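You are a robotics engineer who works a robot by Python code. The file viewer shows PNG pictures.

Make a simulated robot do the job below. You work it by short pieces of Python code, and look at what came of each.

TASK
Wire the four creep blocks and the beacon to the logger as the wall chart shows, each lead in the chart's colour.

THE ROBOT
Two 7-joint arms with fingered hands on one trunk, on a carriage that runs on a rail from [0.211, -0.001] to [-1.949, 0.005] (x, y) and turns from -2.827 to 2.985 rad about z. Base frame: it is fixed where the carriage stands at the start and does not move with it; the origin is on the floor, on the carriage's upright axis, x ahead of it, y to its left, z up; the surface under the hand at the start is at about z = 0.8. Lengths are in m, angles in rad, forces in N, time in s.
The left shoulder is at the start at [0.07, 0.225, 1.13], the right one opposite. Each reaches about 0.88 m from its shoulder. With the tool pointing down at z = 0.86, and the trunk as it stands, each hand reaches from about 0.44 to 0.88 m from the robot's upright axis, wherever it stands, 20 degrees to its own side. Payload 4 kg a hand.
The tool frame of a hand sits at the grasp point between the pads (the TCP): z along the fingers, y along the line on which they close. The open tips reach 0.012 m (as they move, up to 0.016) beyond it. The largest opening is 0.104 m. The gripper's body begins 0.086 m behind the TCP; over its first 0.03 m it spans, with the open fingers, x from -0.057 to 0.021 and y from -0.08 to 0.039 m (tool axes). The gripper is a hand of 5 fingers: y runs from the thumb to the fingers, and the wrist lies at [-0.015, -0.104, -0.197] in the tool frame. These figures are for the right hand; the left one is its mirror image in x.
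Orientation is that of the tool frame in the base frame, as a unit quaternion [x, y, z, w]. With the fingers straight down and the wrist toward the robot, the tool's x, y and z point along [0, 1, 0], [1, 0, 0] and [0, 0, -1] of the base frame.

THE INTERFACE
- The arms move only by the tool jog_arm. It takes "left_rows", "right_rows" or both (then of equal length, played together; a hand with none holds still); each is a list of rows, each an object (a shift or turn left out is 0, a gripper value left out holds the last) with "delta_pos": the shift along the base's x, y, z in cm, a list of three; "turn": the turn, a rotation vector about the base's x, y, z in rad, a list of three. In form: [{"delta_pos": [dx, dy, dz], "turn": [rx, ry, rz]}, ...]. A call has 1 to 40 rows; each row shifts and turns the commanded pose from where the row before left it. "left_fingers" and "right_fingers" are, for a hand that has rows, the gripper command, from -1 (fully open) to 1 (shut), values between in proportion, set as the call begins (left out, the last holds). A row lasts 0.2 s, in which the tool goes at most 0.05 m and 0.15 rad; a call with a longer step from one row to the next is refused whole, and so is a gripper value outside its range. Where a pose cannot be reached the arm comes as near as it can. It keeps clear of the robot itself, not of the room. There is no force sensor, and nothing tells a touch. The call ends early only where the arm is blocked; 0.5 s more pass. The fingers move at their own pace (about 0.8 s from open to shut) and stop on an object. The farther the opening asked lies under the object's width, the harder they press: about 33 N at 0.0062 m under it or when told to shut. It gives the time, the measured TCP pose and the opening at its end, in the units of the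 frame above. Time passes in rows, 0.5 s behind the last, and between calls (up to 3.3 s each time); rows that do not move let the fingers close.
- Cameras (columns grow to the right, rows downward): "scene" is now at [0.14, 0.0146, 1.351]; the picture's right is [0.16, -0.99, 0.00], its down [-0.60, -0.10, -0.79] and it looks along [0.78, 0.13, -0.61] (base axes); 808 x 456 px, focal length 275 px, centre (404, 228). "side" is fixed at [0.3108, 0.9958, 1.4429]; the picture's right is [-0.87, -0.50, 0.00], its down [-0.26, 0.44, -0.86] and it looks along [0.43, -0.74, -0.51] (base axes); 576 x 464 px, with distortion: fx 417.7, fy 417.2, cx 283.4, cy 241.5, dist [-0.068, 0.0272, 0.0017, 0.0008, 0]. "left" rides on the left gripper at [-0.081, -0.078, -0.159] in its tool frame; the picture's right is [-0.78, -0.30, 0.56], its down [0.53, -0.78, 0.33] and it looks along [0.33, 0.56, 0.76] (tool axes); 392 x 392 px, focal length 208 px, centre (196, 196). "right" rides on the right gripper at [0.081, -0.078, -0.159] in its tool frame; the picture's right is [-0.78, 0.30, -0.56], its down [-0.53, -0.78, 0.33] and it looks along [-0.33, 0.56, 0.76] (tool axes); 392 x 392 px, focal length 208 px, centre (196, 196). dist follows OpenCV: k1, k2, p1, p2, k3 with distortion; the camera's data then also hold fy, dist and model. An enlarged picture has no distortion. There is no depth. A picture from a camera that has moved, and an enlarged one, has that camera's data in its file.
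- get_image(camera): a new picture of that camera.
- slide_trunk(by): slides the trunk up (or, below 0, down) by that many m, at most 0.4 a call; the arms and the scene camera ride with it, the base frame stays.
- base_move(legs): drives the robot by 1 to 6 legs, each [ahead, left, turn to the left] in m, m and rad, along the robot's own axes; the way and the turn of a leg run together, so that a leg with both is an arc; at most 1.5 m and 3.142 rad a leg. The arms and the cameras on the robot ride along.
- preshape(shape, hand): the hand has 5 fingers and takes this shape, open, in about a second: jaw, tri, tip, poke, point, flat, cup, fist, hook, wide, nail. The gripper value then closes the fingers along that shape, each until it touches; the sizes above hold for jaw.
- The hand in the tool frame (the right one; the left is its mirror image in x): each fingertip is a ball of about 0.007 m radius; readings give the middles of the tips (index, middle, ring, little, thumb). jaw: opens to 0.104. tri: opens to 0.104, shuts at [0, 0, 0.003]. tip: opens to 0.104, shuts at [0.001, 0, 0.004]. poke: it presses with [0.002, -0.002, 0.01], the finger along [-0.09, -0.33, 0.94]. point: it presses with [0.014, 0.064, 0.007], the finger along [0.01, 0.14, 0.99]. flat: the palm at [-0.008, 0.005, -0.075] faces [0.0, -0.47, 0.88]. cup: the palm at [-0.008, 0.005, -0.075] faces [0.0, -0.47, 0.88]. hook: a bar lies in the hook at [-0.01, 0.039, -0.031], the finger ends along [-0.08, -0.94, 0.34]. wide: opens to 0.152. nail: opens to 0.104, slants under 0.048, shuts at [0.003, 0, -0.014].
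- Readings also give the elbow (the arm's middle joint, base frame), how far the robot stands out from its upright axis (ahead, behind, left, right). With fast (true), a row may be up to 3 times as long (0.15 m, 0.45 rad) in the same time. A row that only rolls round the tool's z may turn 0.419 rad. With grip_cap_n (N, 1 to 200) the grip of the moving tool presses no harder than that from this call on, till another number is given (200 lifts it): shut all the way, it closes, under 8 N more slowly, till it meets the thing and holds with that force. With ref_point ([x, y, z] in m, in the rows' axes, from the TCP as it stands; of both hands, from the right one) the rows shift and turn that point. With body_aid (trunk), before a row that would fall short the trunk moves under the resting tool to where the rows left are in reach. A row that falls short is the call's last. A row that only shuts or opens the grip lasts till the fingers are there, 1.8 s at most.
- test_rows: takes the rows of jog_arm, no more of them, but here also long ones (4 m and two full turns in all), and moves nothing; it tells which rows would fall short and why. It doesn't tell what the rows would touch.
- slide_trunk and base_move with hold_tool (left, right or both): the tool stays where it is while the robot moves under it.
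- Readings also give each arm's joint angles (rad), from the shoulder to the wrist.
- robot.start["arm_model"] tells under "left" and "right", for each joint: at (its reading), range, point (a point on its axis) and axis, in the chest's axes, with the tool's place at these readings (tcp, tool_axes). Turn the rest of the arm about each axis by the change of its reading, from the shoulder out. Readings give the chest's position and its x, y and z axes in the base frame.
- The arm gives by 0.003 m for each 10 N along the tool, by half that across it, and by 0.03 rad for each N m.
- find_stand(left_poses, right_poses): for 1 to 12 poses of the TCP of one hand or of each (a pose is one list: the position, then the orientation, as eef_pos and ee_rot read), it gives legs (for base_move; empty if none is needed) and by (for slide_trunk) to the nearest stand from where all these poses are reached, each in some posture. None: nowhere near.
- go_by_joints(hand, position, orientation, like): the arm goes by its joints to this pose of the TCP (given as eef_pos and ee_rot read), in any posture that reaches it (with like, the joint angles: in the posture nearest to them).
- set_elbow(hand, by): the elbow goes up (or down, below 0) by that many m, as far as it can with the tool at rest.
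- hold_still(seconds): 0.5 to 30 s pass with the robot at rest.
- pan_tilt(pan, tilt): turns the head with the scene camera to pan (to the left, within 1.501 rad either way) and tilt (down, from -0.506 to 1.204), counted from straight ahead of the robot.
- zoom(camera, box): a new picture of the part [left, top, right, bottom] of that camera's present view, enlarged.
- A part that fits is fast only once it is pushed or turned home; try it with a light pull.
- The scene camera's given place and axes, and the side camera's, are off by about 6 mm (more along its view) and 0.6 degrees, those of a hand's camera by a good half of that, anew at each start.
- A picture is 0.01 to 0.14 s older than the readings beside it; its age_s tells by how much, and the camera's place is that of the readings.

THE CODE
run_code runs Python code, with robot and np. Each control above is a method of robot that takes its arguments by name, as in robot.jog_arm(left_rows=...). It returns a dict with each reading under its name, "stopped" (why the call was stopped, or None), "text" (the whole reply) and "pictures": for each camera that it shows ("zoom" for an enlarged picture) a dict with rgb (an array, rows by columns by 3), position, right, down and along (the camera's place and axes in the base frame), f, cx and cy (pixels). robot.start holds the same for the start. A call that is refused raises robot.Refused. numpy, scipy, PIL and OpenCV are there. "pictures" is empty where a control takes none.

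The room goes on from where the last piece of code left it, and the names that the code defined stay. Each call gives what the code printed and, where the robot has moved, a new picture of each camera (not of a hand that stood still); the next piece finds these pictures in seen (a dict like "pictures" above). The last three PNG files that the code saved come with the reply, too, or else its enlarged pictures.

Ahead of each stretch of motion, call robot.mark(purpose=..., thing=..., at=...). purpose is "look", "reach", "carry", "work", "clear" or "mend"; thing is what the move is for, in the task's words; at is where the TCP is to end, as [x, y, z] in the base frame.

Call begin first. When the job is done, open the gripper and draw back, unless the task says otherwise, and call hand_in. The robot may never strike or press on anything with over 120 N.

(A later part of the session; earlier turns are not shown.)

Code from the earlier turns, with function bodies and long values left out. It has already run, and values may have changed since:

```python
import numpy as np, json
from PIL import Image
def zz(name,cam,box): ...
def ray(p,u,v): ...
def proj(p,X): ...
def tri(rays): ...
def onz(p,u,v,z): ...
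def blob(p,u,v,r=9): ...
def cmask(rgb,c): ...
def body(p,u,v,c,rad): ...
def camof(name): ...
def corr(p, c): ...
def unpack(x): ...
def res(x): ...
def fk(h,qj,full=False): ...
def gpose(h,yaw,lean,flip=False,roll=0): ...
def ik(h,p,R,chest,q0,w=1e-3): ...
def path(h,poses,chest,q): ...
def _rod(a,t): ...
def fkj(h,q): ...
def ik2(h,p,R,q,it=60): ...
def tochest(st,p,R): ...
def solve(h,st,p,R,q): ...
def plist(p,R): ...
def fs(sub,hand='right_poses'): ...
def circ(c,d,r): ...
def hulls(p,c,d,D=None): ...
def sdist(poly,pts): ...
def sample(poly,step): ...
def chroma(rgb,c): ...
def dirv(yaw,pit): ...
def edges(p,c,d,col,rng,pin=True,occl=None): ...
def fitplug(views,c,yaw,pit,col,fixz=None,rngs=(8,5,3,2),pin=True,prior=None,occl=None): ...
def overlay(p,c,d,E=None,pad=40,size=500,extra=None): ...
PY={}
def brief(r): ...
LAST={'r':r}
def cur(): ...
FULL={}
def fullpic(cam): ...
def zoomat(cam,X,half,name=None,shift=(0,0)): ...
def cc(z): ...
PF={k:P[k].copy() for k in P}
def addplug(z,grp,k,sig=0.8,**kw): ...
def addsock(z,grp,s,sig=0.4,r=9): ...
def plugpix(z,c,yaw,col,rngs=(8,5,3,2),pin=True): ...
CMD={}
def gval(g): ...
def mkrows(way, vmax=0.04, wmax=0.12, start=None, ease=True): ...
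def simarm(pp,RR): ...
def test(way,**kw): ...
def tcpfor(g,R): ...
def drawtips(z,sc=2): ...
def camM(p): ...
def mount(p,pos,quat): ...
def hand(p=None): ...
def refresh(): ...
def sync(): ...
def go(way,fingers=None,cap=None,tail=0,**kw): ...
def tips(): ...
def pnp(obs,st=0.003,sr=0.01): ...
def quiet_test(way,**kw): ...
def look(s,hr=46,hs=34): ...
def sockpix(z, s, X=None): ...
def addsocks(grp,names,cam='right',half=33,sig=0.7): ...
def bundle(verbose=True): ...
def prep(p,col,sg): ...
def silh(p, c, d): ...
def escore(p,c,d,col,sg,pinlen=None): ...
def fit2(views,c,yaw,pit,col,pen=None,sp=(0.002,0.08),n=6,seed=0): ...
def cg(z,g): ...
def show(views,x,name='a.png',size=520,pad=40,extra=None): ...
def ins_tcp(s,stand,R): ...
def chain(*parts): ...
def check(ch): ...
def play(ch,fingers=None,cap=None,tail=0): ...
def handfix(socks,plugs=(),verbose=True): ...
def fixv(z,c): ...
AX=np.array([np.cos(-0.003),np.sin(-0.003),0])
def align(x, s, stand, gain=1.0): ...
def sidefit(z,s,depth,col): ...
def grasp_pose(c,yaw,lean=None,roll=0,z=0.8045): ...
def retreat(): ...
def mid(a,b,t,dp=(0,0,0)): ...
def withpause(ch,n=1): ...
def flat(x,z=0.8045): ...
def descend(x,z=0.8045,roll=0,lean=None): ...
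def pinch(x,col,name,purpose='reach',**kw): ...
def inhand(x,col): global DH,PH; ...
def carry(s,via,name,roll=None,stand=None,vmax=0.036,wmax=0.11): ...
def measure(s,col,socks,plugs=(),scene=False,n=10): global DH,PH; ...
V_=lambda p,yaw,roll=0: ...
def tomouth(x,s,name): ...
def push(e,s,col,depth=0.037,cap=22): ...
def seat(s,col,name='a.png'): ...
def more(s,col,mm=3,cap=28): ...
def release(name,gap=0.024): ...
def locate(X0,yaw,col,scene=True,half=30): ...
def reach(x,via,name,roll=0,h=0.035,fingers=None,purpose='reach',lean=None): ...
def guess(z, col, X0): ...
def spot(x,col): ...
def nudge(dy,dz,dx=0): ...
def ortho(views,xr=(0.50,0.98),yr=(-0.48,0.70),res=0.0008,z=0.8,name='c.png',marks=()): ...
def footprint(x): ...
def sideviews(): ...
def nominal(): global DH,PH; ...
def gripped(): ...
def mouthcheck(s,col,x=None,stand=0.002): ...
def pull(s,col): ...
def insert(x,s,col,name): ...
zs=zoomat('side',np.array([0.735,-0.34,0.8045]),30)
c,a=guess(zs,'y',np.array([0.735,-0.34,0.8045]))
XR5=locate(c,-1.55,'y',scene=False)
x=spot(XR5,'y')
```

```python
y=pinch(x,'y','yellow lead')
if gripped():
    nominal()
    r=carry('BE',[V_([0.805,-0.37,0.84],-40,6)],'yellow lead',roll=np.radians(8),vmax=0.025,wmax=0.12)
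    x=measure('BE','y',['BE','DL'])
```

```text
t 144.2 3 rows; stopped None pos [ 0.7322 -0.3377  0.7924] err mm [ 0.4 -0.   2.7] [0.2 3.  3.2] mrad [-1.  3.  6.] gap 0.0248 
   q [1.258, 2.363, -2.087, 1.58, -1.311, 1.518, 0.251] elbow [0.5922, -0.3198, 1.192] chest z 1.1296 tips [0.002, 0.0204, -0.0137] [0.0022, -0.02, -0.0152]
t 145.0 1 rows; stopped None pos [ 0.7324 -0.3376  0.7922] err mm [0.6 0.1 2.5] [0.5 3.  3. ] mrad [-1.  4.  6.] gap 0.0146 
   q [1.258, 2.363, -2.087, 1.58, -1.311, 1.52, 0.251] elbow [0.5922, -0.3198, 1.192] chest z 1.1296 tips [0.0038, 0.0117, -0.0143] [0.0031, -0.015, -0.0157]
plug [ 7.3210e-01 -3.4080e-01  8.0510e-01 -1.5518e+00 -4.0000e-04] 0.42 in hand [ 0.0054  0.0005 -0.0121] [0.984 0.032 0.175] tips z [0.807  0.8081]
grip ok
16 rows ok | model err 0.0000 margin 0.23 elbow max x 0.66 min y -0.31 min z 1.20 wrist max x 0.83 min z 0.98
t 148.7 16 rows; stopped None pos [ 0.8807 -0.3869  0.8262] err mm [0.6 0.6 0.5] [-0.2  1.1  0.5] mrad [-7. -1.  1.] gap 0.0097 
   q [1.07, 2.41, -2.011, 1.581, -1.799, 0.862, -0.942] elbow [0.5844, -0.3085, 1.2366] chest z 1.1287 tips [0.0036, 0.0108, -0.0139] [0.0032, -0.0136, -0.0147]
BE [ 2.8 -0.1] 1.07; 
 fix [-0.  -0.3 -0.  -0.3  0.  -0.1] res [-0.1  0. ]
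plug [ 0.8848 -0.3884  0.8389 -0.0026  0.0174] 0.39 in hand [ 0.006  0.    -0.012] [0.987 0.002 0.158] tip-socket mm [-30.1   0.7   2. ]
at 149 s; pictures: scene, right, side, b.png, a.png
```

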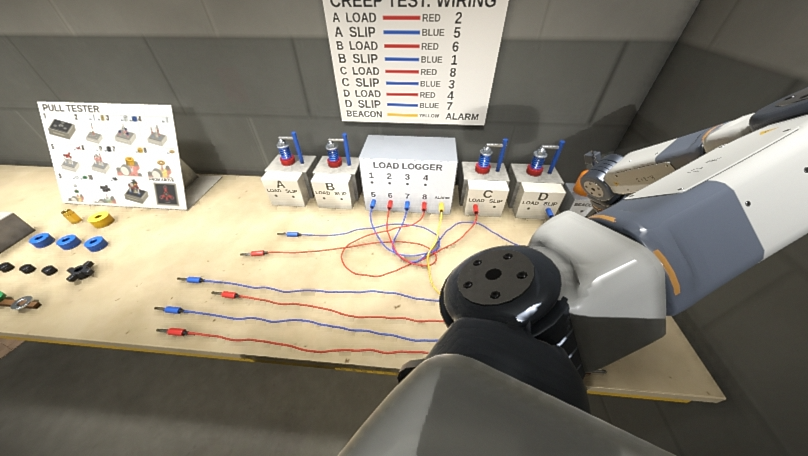

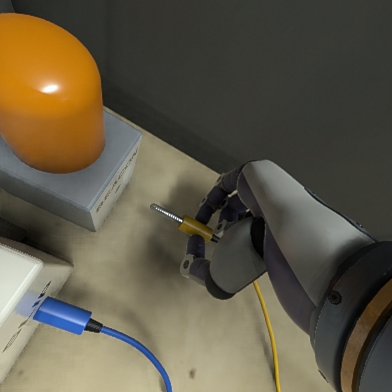

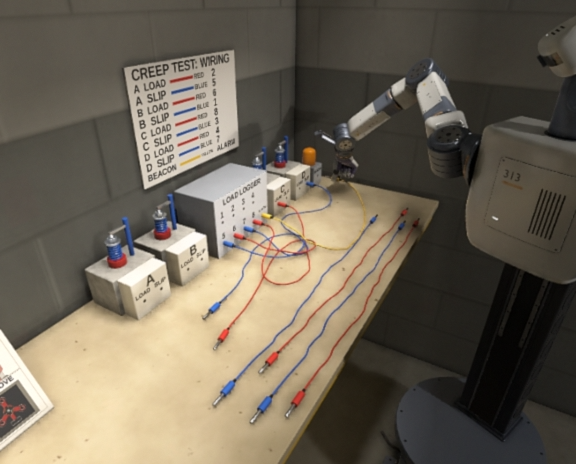

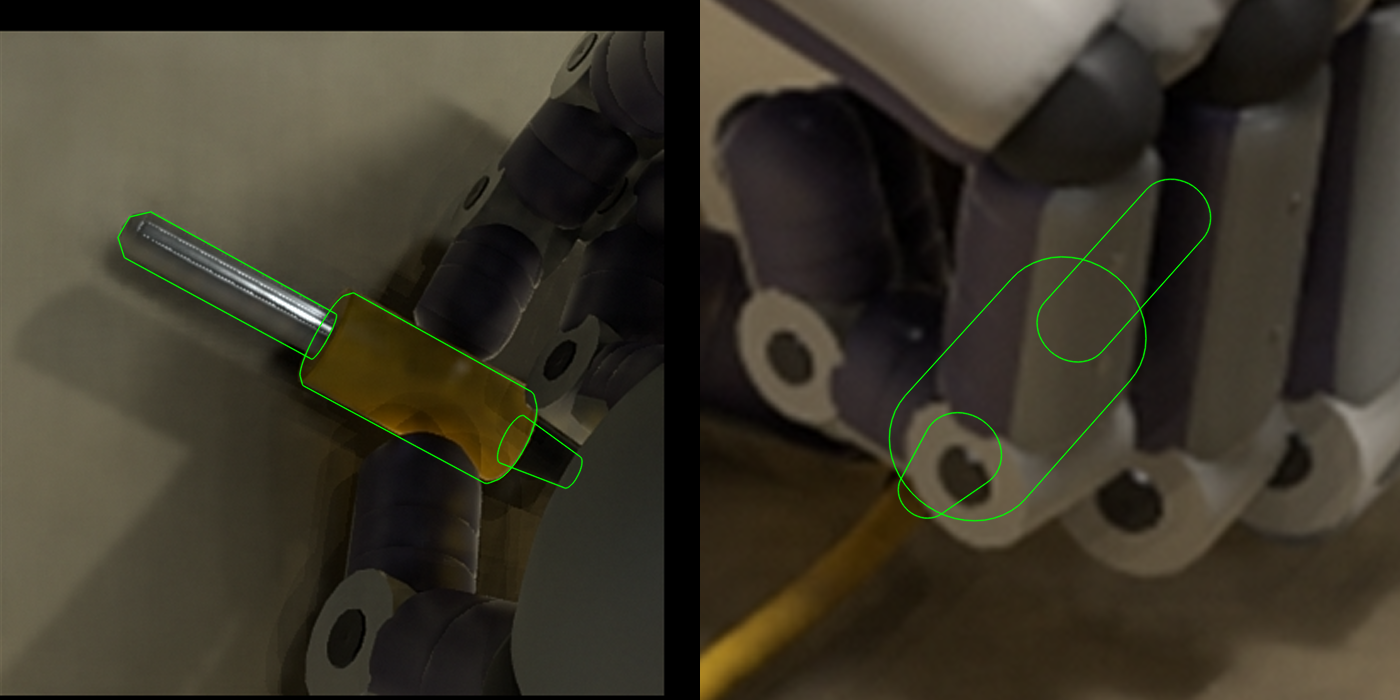

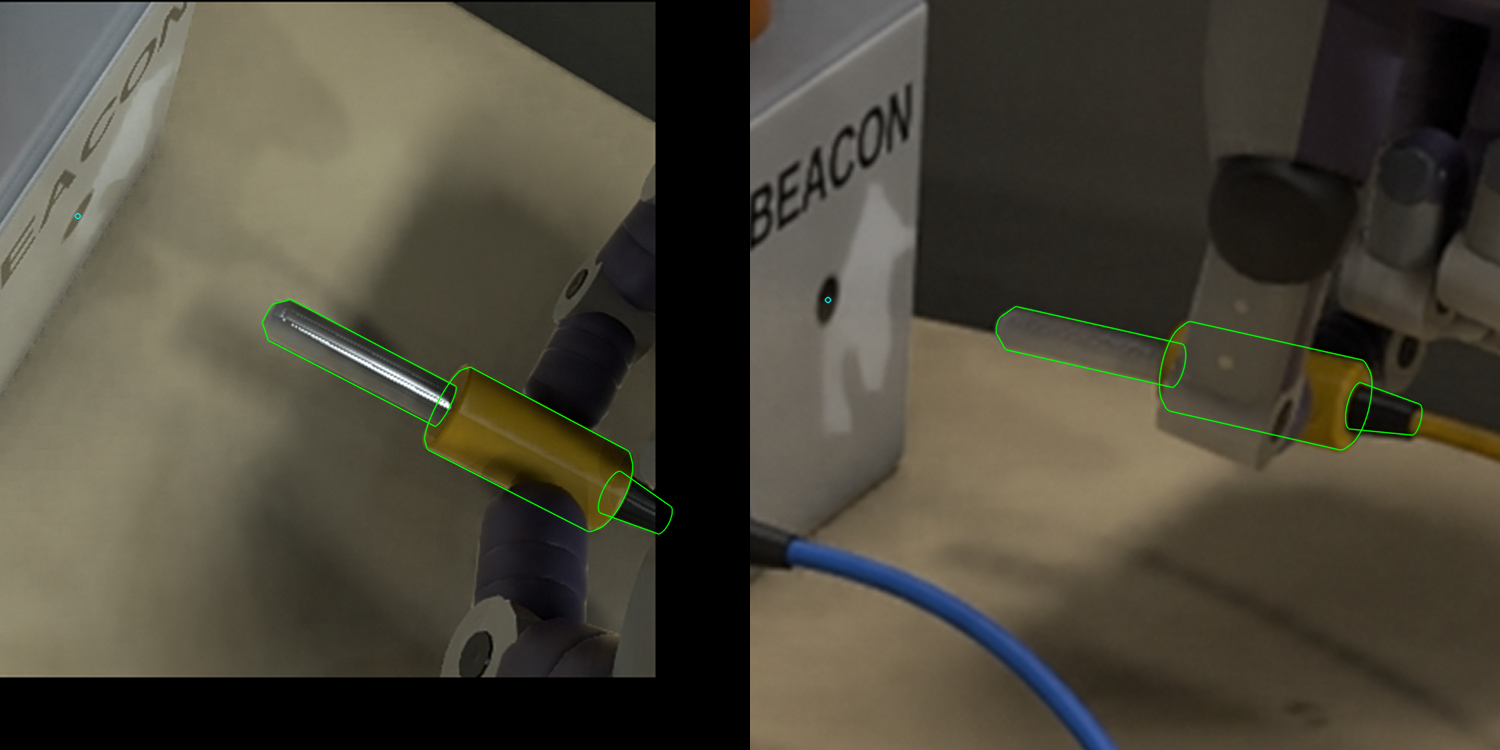

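```python
e=insert(x,'BE','y','yellow lead')
```

```text
t 149.8 3 rows; stopped None pos [ 0.908  -0.3881  0.8244] err mm [ 1.   0.1 -0.3] [-0.5  1.2  2.3] mrad [-6. -5.  3.] gap 0.0097 
   q [1.082, 2.337, -1.998, 1.466, -1.731, 0.888, -1.016] elbow [0.6059, -0.3018, 1.2271] chest z 1.1287 tips [0.0036, 0.0108, -0.0139] [0.0032, -0.0136, -0.0147]
tip-socket mm [-2.2 -0.3  0.7] least miss [-2.1 -0.3  0.7] yaw,pitch [-0.003  0.004] 0.34
t 152.0 9 rows; stopped None pos [ 0.9435 -0.3873  0.8243] err mm [-5.   0.7  0.2] [-6.   1.4  2. ] mrad [-10.  -7.  -3.] gap 0.0068 
   q [1.131, 2.243, -1.995, 1.309, -1.679, 0.925, -1.093] elbow [0.6302, -0.2957, 1.2062] chest z 1.1307 tips [0.003, 0.0097, -0.0141] [0.0007, -0.0119, -0.0155]
depth mm 30.1 dz 0.5 yaw,pitch [ 0.004 -0.026] 0.16
t 152.9 2 rows; stopped None pos [ 0.9419 -0.3876  0.8241] err mm [ 3.1  0.5 -0. ] [-0.2  0.8  1.5] mrad [-8. -7.  5.] gap 0.008 
   q [1.122, 2.258, -1.993, 1.332, -1.686, 0.913, -1.086] elbow [0.6285, -0.2972, 1.2142] chest z 1.1314 tips [0.0028, 0.0106, -0.0125] [0.0029, -0.0131, -0.0151]
depth mm 30.7 dz -0.2 yaw,pitch [-0.     0.013] 0.17
at 153 s; pictures: scene, right, side, c.png, a.png, b.png
```

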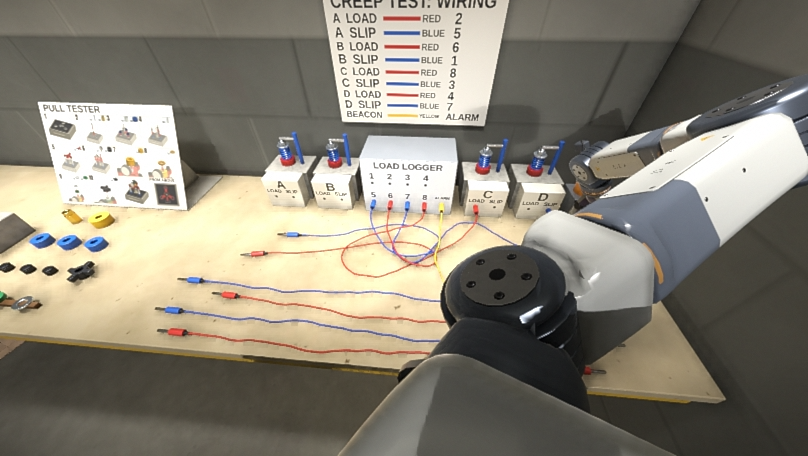

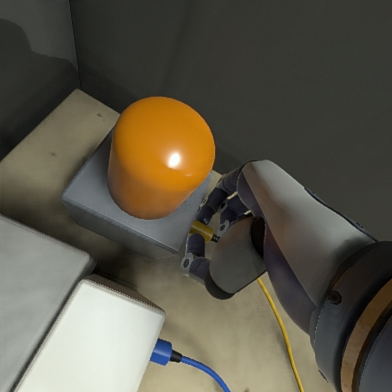

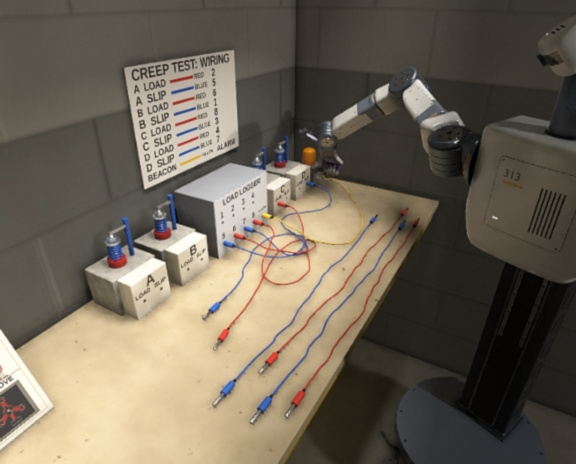

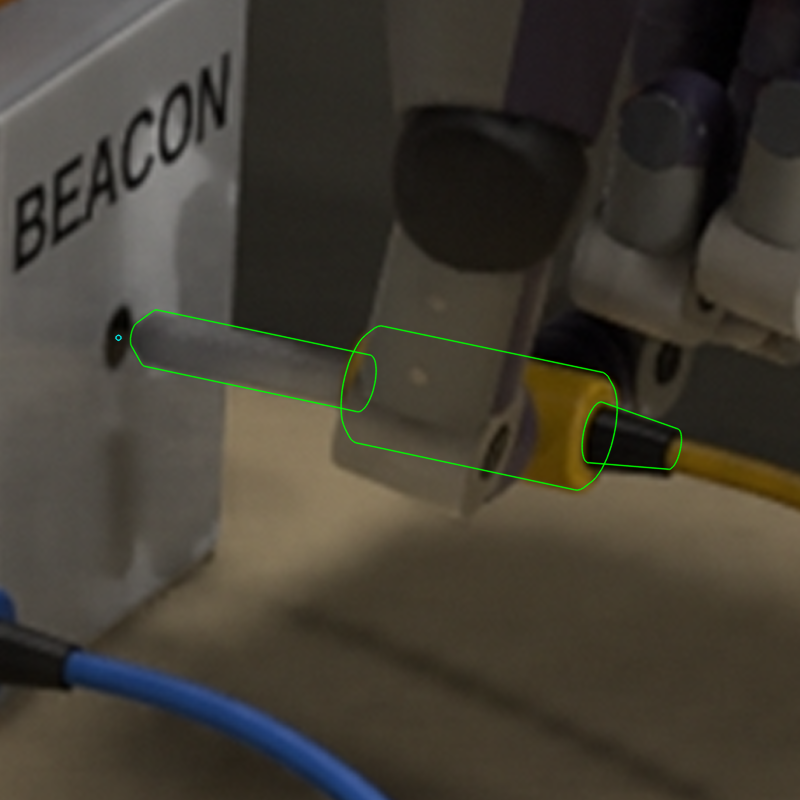

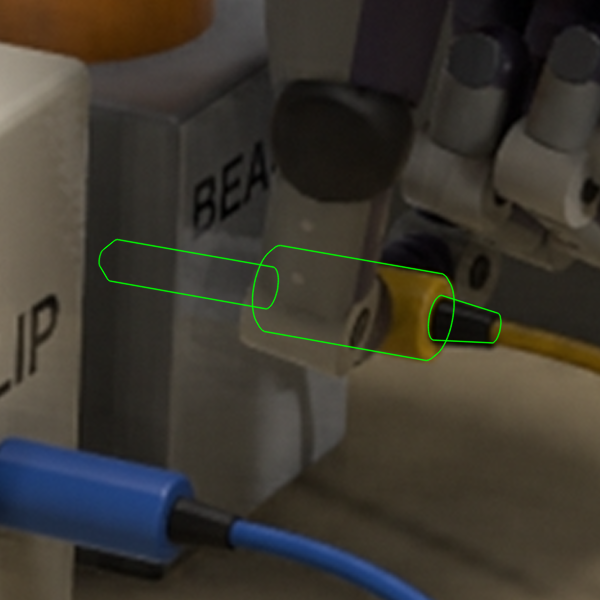

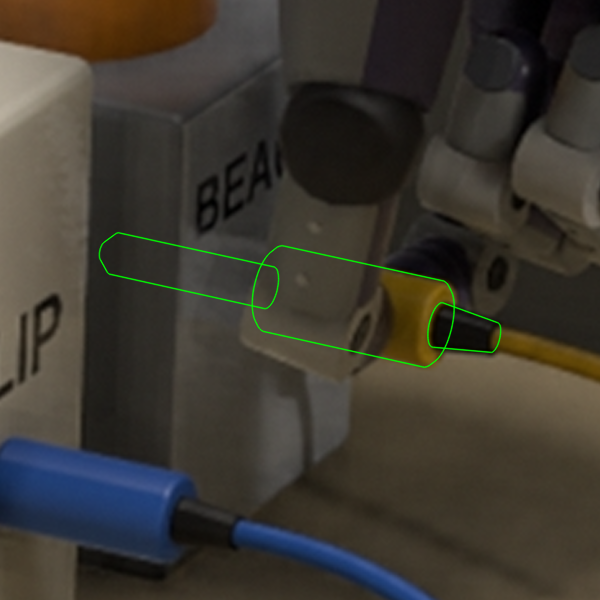

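```python
release('yellow lead')
XR6=locate(PF['R6'],PY['R6'],'b',scene=False)
ortho(sideviews(),marks=footprint(XR6),name='a.png',z=0.802)
```

```text
t 154.7 3 rows; stopped None pos [ 0.9251 -0.3928  0.8517] err mm [ 0.7 -0.9  0.2] [-0.5  1.7  2. ] mrad [-9. -5.  4.] gap 0.0251 
   q [1.08, 2.342, -1.922, 1.412, -1.689, 0.951, -1.101] elbow [0.6076, -0.3016, 1.2308] chest z 1.1296 tips [0.0021, 0.02, -0.0146] [0.0022, -0.0199, -0.015]
located [ 0.6643 -0.2     0.8045 -1.5656 -0.0032] 0.67
at 155 s; pictures: scene, right, side, c.png, a.png
```

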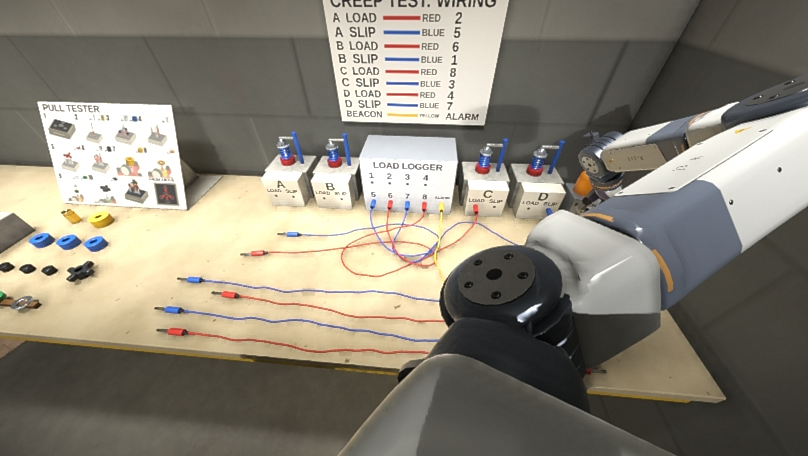

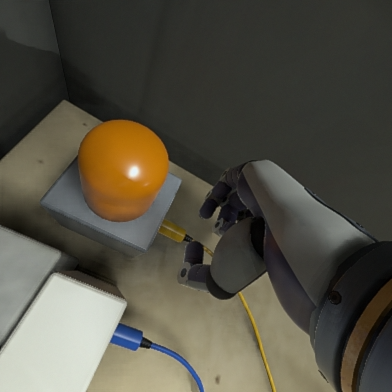

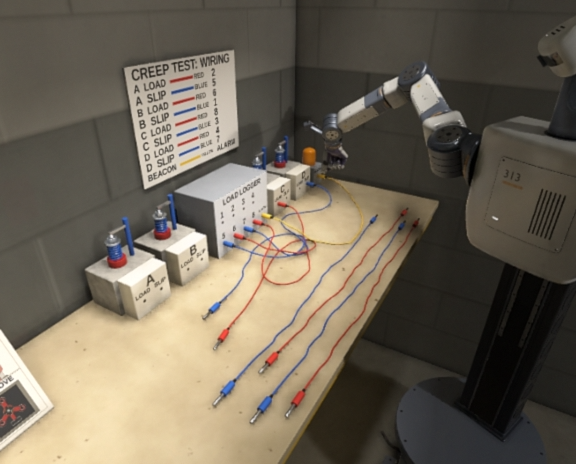

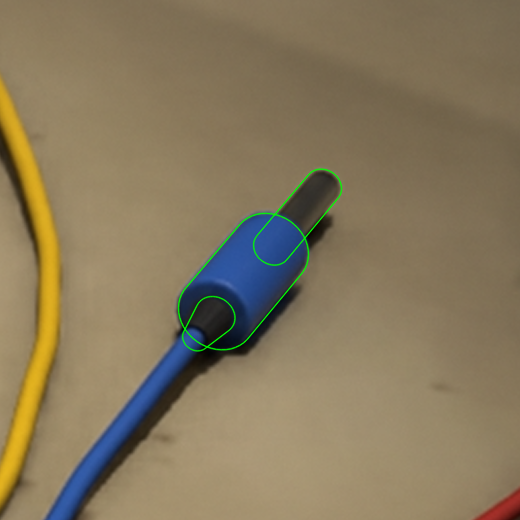

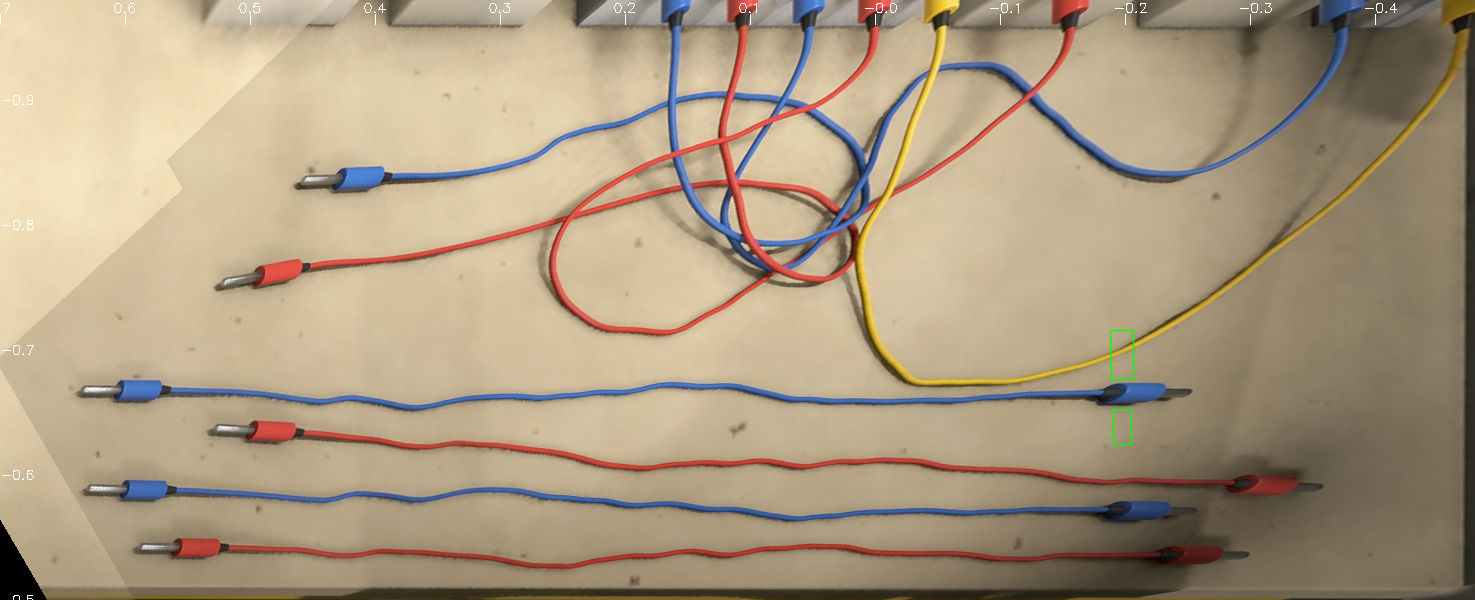

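```python
r=reach(XR6,[V_([0.83,-0.33,0.88],-30,8)],'third blue lead',fingers=gval(0.022))
x=spot(XR6,'b')
```

```text
13 rows ok | model err 0.0000 margin 0.13 elbow max x 0.67 min y -0.30 min z 1.23 wrist max x 0.88 min z 1.02
t 157.8 13 rows; stopped None pos [ 0.6657 -0.1975  0.8256] err mm [ 3.1 -0.4  0.9] [1.4 1.2 0.6] mrad [-7. -1.  5.] gap 0.0219 
   q [0.929, 2.344, -1.855, 2.091, -1.136, 1.307, 0.677] elbow [0.6129, -0.287, 1.2583] chest z 1.1299 tips [0.0021, 0.0189, -0.013] [0.0021, -0.0195, -0.0148]
spot [ 6.641e-01 -1.986e-01  8.045e-01 -1.584e+00 -2.000e-04] 0.47
at 158 s; pictures: scene, right, side, a.png
```

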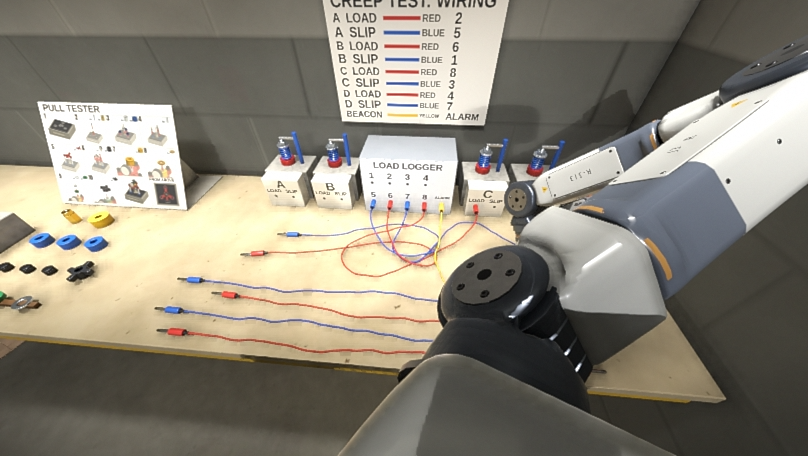

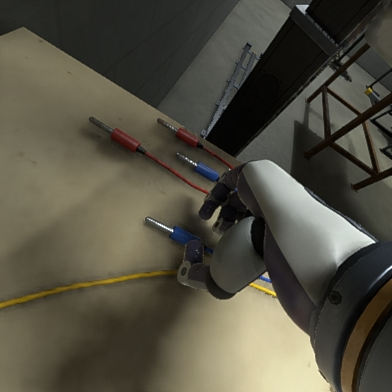

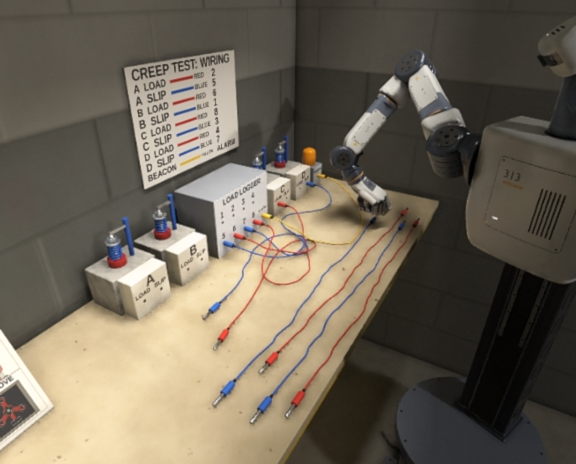

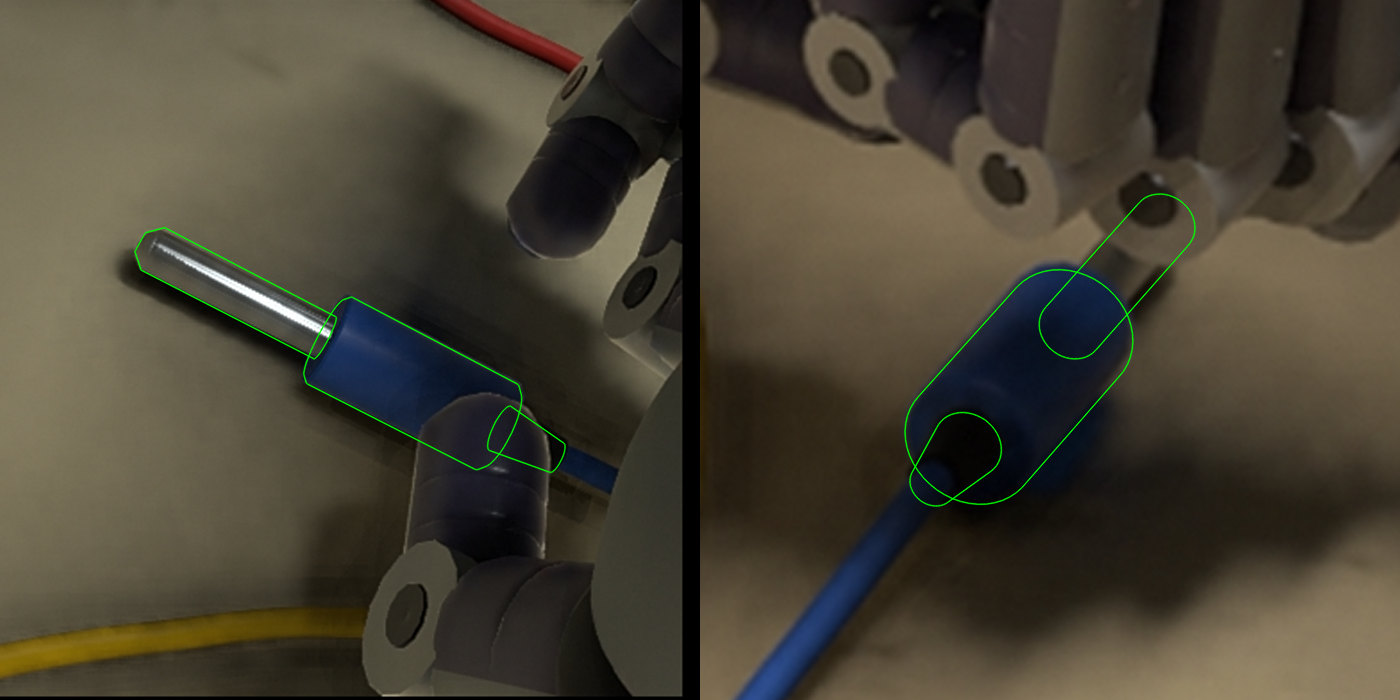

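```python
refresh()
Image.fromarray(FULL['scene']['rgb']).save('a.png');Image.fromarray(FULL['side']['rgb']).resize((1152,928)).save('b.png');Image.fromarray(FULL['right']['rgb']).resize((784,784)).save('c.png')
print(x,CMD,LAST['r']['text'])
```

```text
[ 6.64088846e-01 -1.98643301e-01  8.04478967e-01 -1.58404874e+00
 -1.57339650e-04] {'p': array([ 0.66259242, -0.19703129,  0.82469934]), 'R': array([[ 5.11209196e-03, -9.99986527e-01,  9.01399740e-04],
       [-9.84794485e-01, -5.19095421e-03, -1.73645838e-01],
       [ 1.73648178e-01,  5.55111512e-17, -9.84807753e-01]])} t: 157.8
left_eef_pos: [0.0545, 0.6063, 1.1993]
left_ee_rot: [0.191, 0.982, 0.0, 0.0]
left_finger_gap: 0.1039
left_shape: jaw
left_fingertips: [[-0.0052, 0.0579, 0.0028], [0.0117, 0.0587, 0.0036], [0.028, 0.0595, -0.0001], [0.0426, 0.0572, -0.0201], [-0.0003, -0.0587, 0.0023]]
left_joint angles: [1.491, 0.993, -0.527, 1.754, 1.246, -2.011, 0.487]
left_elbow: [-0.1572, 0.4326, 1.1313]
right_eef_pos: [0.664, -0.1958, 0.8253]
right_ee_rot: [0.707, -0.701, 0.064, 0.063]
right_finger_gap: 0.0219
right_shape: nail
right_fingertips: [[0.0021, 0.0189, -0.013], [-0.0075, -0.0043, -0.0471], [-0.0248, -0.0065, -0.0553], [-0.0373, -0.0079, -0.0621], [0.0021, -0.0195, -0.0148]]
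right_joint angles: [0.929, 2.344, -1.855, 2.091, -1.136, 1.307, 0.677]
right_elbow: [0.6129, -0.287, 1.2583]
right joints allow a turn about the tool's z of: [2.793, -1.571]
trunk travel left (down, up): [-0.625, 0.315]
robot x, y, heading: [0.2117, -0.002, 1.187]
stands out: [0.58, 1.004, 2.253, 0.634]
chest position: [0.2089, -0.0004, 1.1299]
chest axes: [[0.3754, 0.9269, -0.0002], [-0.9269, 0.3754, -0.0001], [-0.0001, 0.0002, 1.0]]
head pan, tilt: [-1.1, 0.752]
at 158 s; pictures: a.png, b.png, c.png
```

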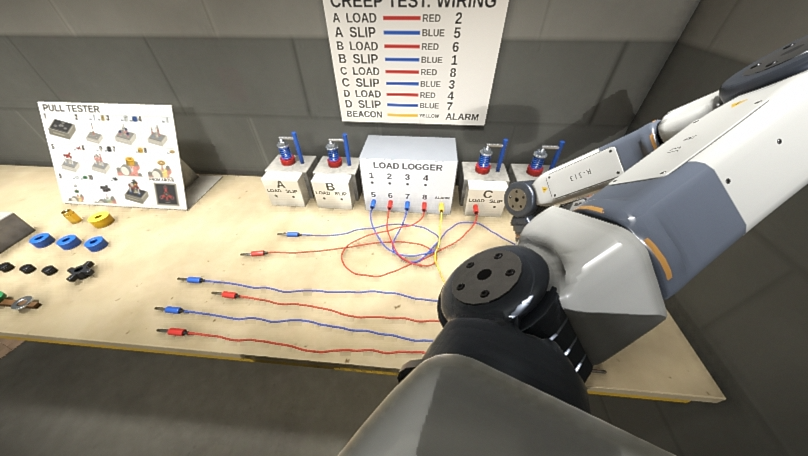

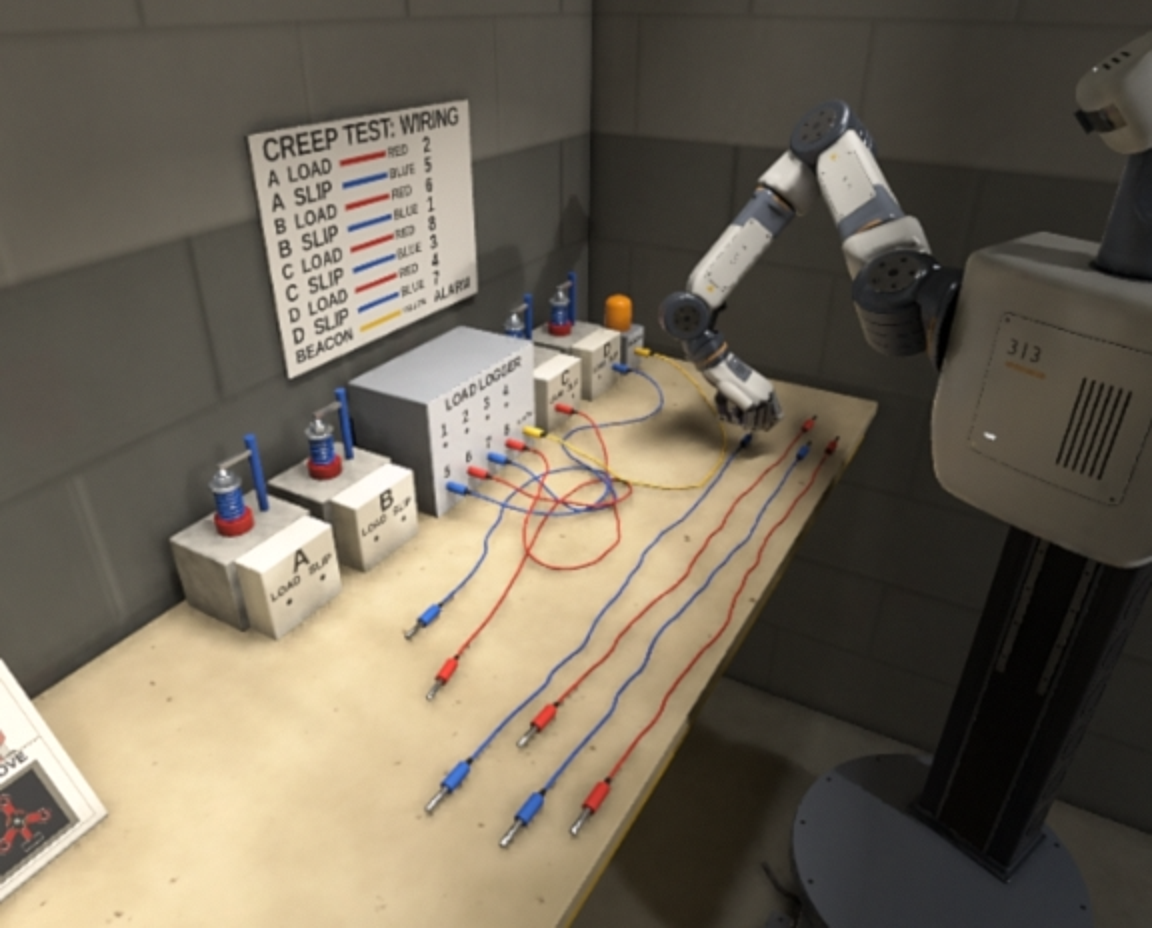

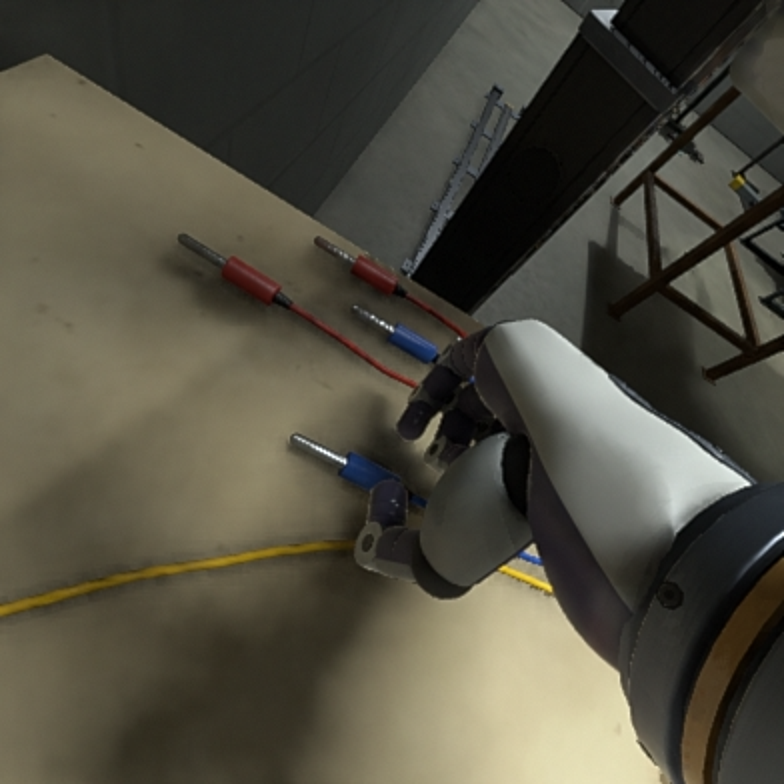

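```python
name='third blue lead'
y=pinch(x,'b',name);print(gripped())
```

```text
t 158.9 3 rows; stopped None pos [ 0.6609 -0.1971  0.7917] err mm [ 1.1 -1.4  2. ] [0.4 1.4 3.5] mrad [-9.  4.  0.] gap 0.0224 
   q [0.948, 2.264, -1.951, 2.051, -1.148, 1.215, 0.693] elbow [0.634, -0.2777, 1.242] chest z 1.1308 tips [0.002, 0.0188, -0.0133] [0.0017, -0.0191, -0.0165]
t 159.7 1 rows; stopped None pos [ 0.6614 -0.1971  0.7915] err mm [ 1.6 -1.3  1.8] [0.8 1.4 3.3] mrad [-9.  3. -0.] gap 0.0125 
   q [0.948, 2.265, -1.951, 2.051, -1.148, 1.215, 0.693] elbow [0.634, -0.2777, 1.242] chest z 1.1307 tips [0.0028, 0.0106, -0.0145] [0.0029, -0.0148, -0.0156]
plug [ 6.6120e-01 -1.9940e-01  8.0490e-01 -1.5708e+00 -6.0000e-04] 0.46 in hand [ 0.0047  0.0002 -0.0127] [ 0.983 -0.013  0.183] tips z [0.8063 0.8073]
grip ok
True
at 160 s; pictures: scene, right, side, b.png
```

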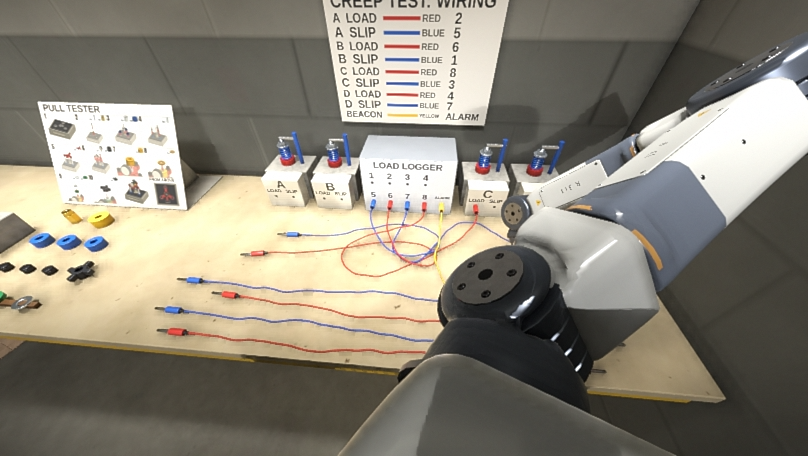

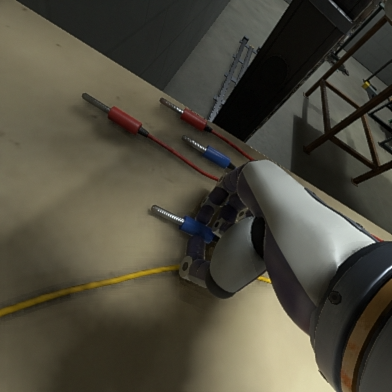

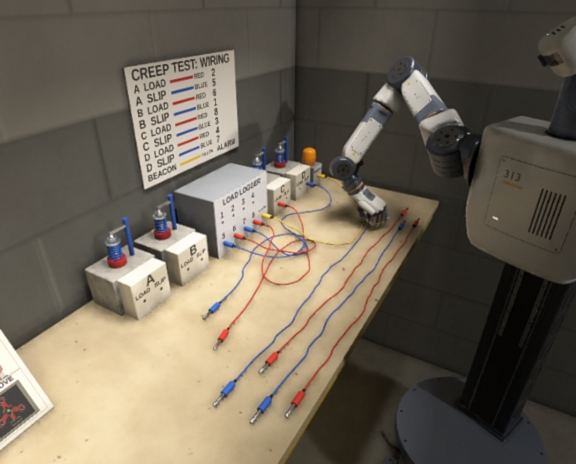

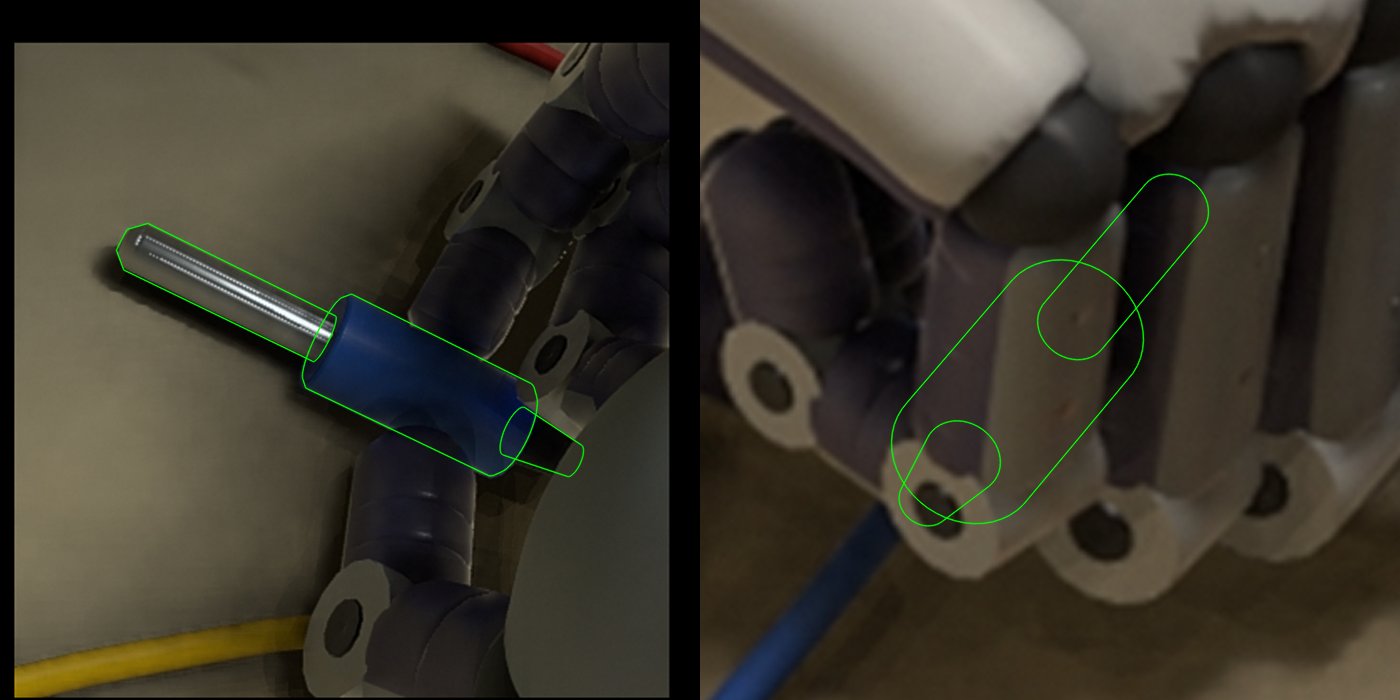

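```python
nominal()
carry('1',[V_([0.73,-0.02,0.905],-50,8),V_([0.82,0.15,0.918],-12,18)],name,roll=np.radians(20))
x=measure('1','b',['1','2','3','4'])
```

```text
19 rows ok | model err 0.0000 margin 0.27 elbow max x 0.76 min y -0.27 min z 1.21 wrist max x 0.83 min z 0.98
t 164.0 19 rows; stopped None pos [0.8823 0.2122 0.8927] err mm [0.3 1.4 1.3] [-2.4  2.3  1.9] mrad [-8. -1.  1.] gap 0.0088 
   q [0.934, 1.344, -0.883, 1.672, -1.88, 1.936, -0.07] elbow [0.7769, -0.0697, 1.0839] chest z 1.1307 tips [0.0033, 0.0102, -0.0144] [0.0034, -0.014, -0.0146]
1 [ 1.1 -5.3] 0.99; 2 [ 1.8 -6. ] 1.09; 3 [ 3.8 -9.5] 0.81; 4 [ 2.6 -7.1] 1.11; 
 fix [-0.7 -0.2 -0.4 -0.5  0.6  0.9] res [ 0.2 -0.3  0.2 -0.6 -1.1  2.1  0.6 -1. ]
plug [ 0.8852  0.2094  0.9049  0.0569 -0.0073] 0.3 in hand [ 0.0053 -0.0012 -0.0129] [ 0.979 -0.05   0.199] tip-socket mm [-31.7   5.6   1.7]
at 164 s; pictures: scene, right, side, a.png
```

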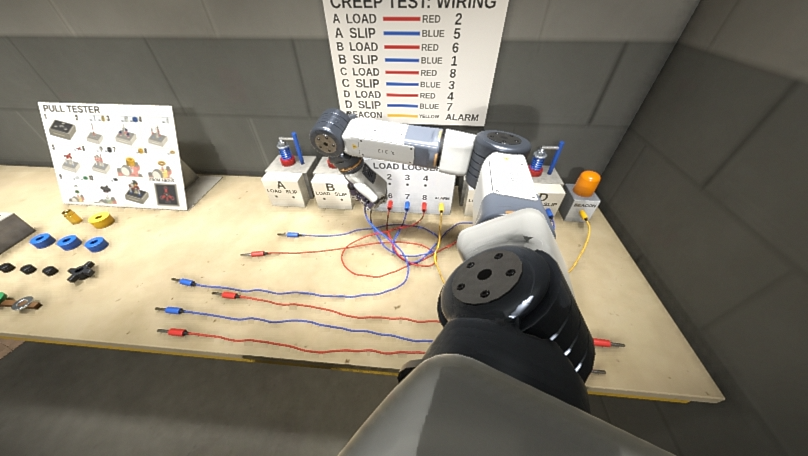

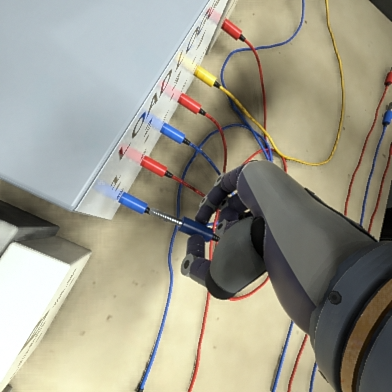

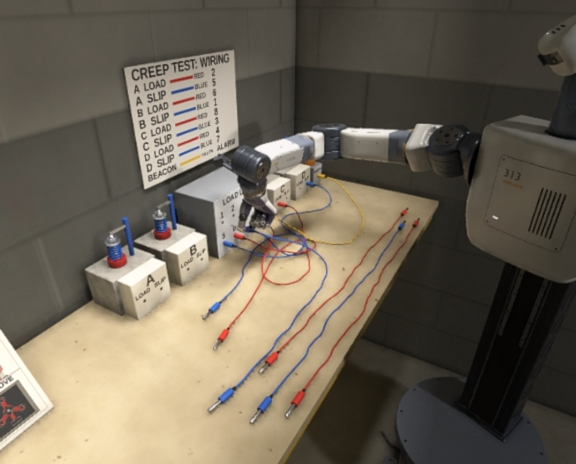

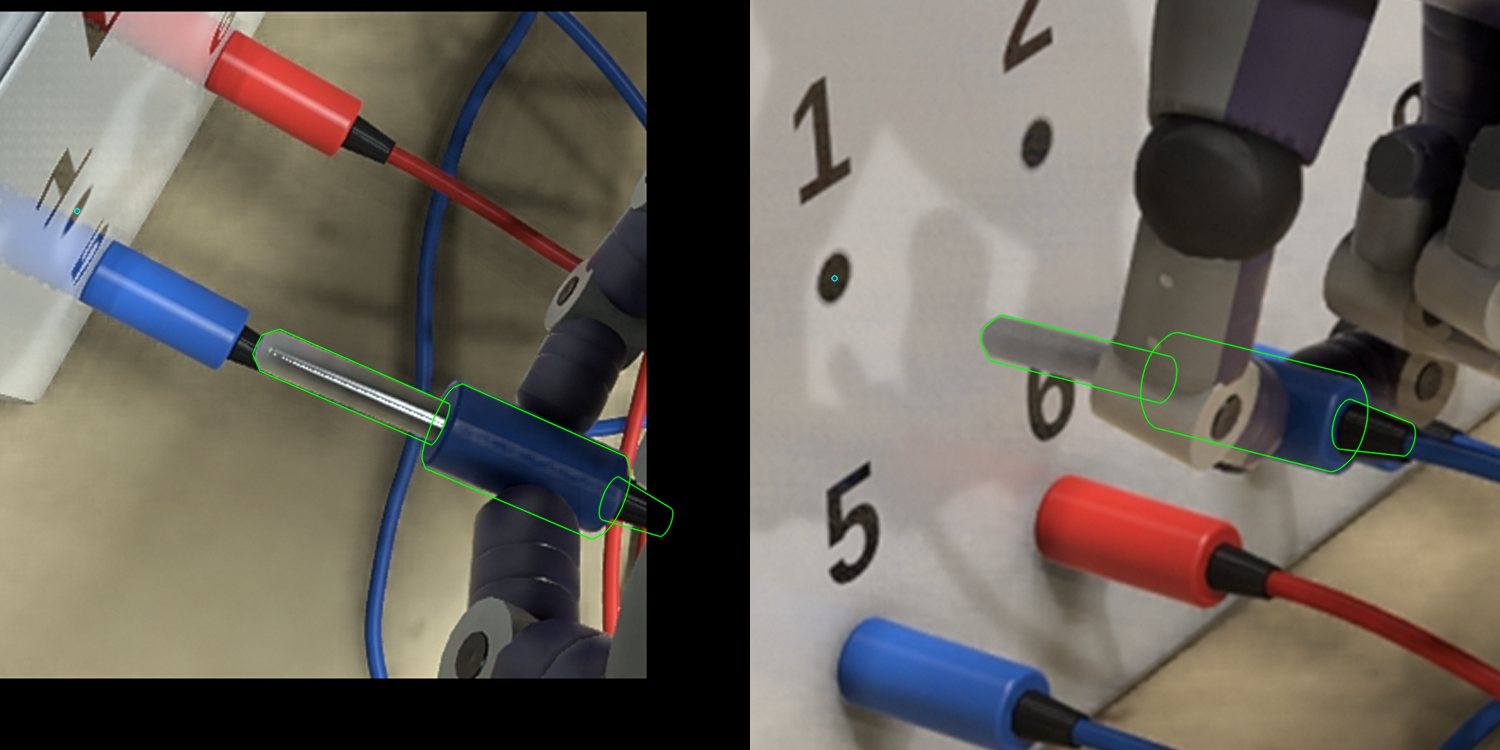

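```python
print('cam',FULL['right']['position'].round(3))
pe,Re=align(x,'1',0.003)
ch=chain(([(pe-0.012*AX,Re),(pe,Re),(pe+0.043*AX,Re)],0.011));ok=check(ch)
if ok and FULL['right']['position'][2]>1.01: e=insert(x,'1','b',name)
```

```text
cam [0.934 0.229 1.08 ]
7 rows ok | model err 0.0000 margin 0.10 elbow max x 0.78 min y -0.07 min z 1.09 wrist max x 0.91 min z 1.10
t 165.3 3 rows; stopped None pos [0.912  0.2086 0.8893] err mm [ 1.1  0.5 -0.1] [-1.6  1.3  1.1] mrad [-8.  1.  0.] gap 0.0087 
   q [0.948, 1.325, -0.883, 1.562, -1.915, 1.929, -0.103] elbow [0.7771, -0.0603, 1.0852] chest z 1.1307 tips [0.0037, 0.0107, -0.0136] [0.0034, -0.014, -0.0146]
tip-socket mm [-2.6 -0.3  0.5] least miss [-2.3 -0.4  0.5] yaw,pitch [-0.001  0.015] 0.2
t 167.5 9 rows; stopped None pos [0.9483 0.2105 0.8912] err mm [-4.4  2.3  2.2] [-5.   2.5  2.6] mrad [-9. -3.  2.] gap 0.0067 
   q [0.99, 1.281, -0.888, 1.401, -1.984, 1.915, -0.237] elbow [0.7794, -0.0459, 1.0802] chest z 1.1311 tips [0.0043, 0.0094, -0.0131] [0.0006, -0.0123, -0.0152]
depth mm 30.8 dz 0.2 yaw,pitch [ 0.002 -0.007] 0.17
t 168.3 2 rows; stopped None pos [0.9449 0.209  0.8906] err mm [1.1 0.7 1.6] [0.1 2.7 3.8] mrad [-10.  -5.   2.] gap 0.0076 
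   q [0.983, 1.292, -0.885, 1.426, -1.976, 1.916, -0.218] elbow [0.7786, -0.0506, 1.0783] chest z 1.1308 tips [0.0041, 0.0099, -0.0141] [0.0027, -0.0134, -0.0143]
depth mm 30.7 dz 0.1 yaw,pitch [ 0.    -0.002] 0.17
at 168 s; pictures: scene, right, side, c.png, a.png, b.png
```

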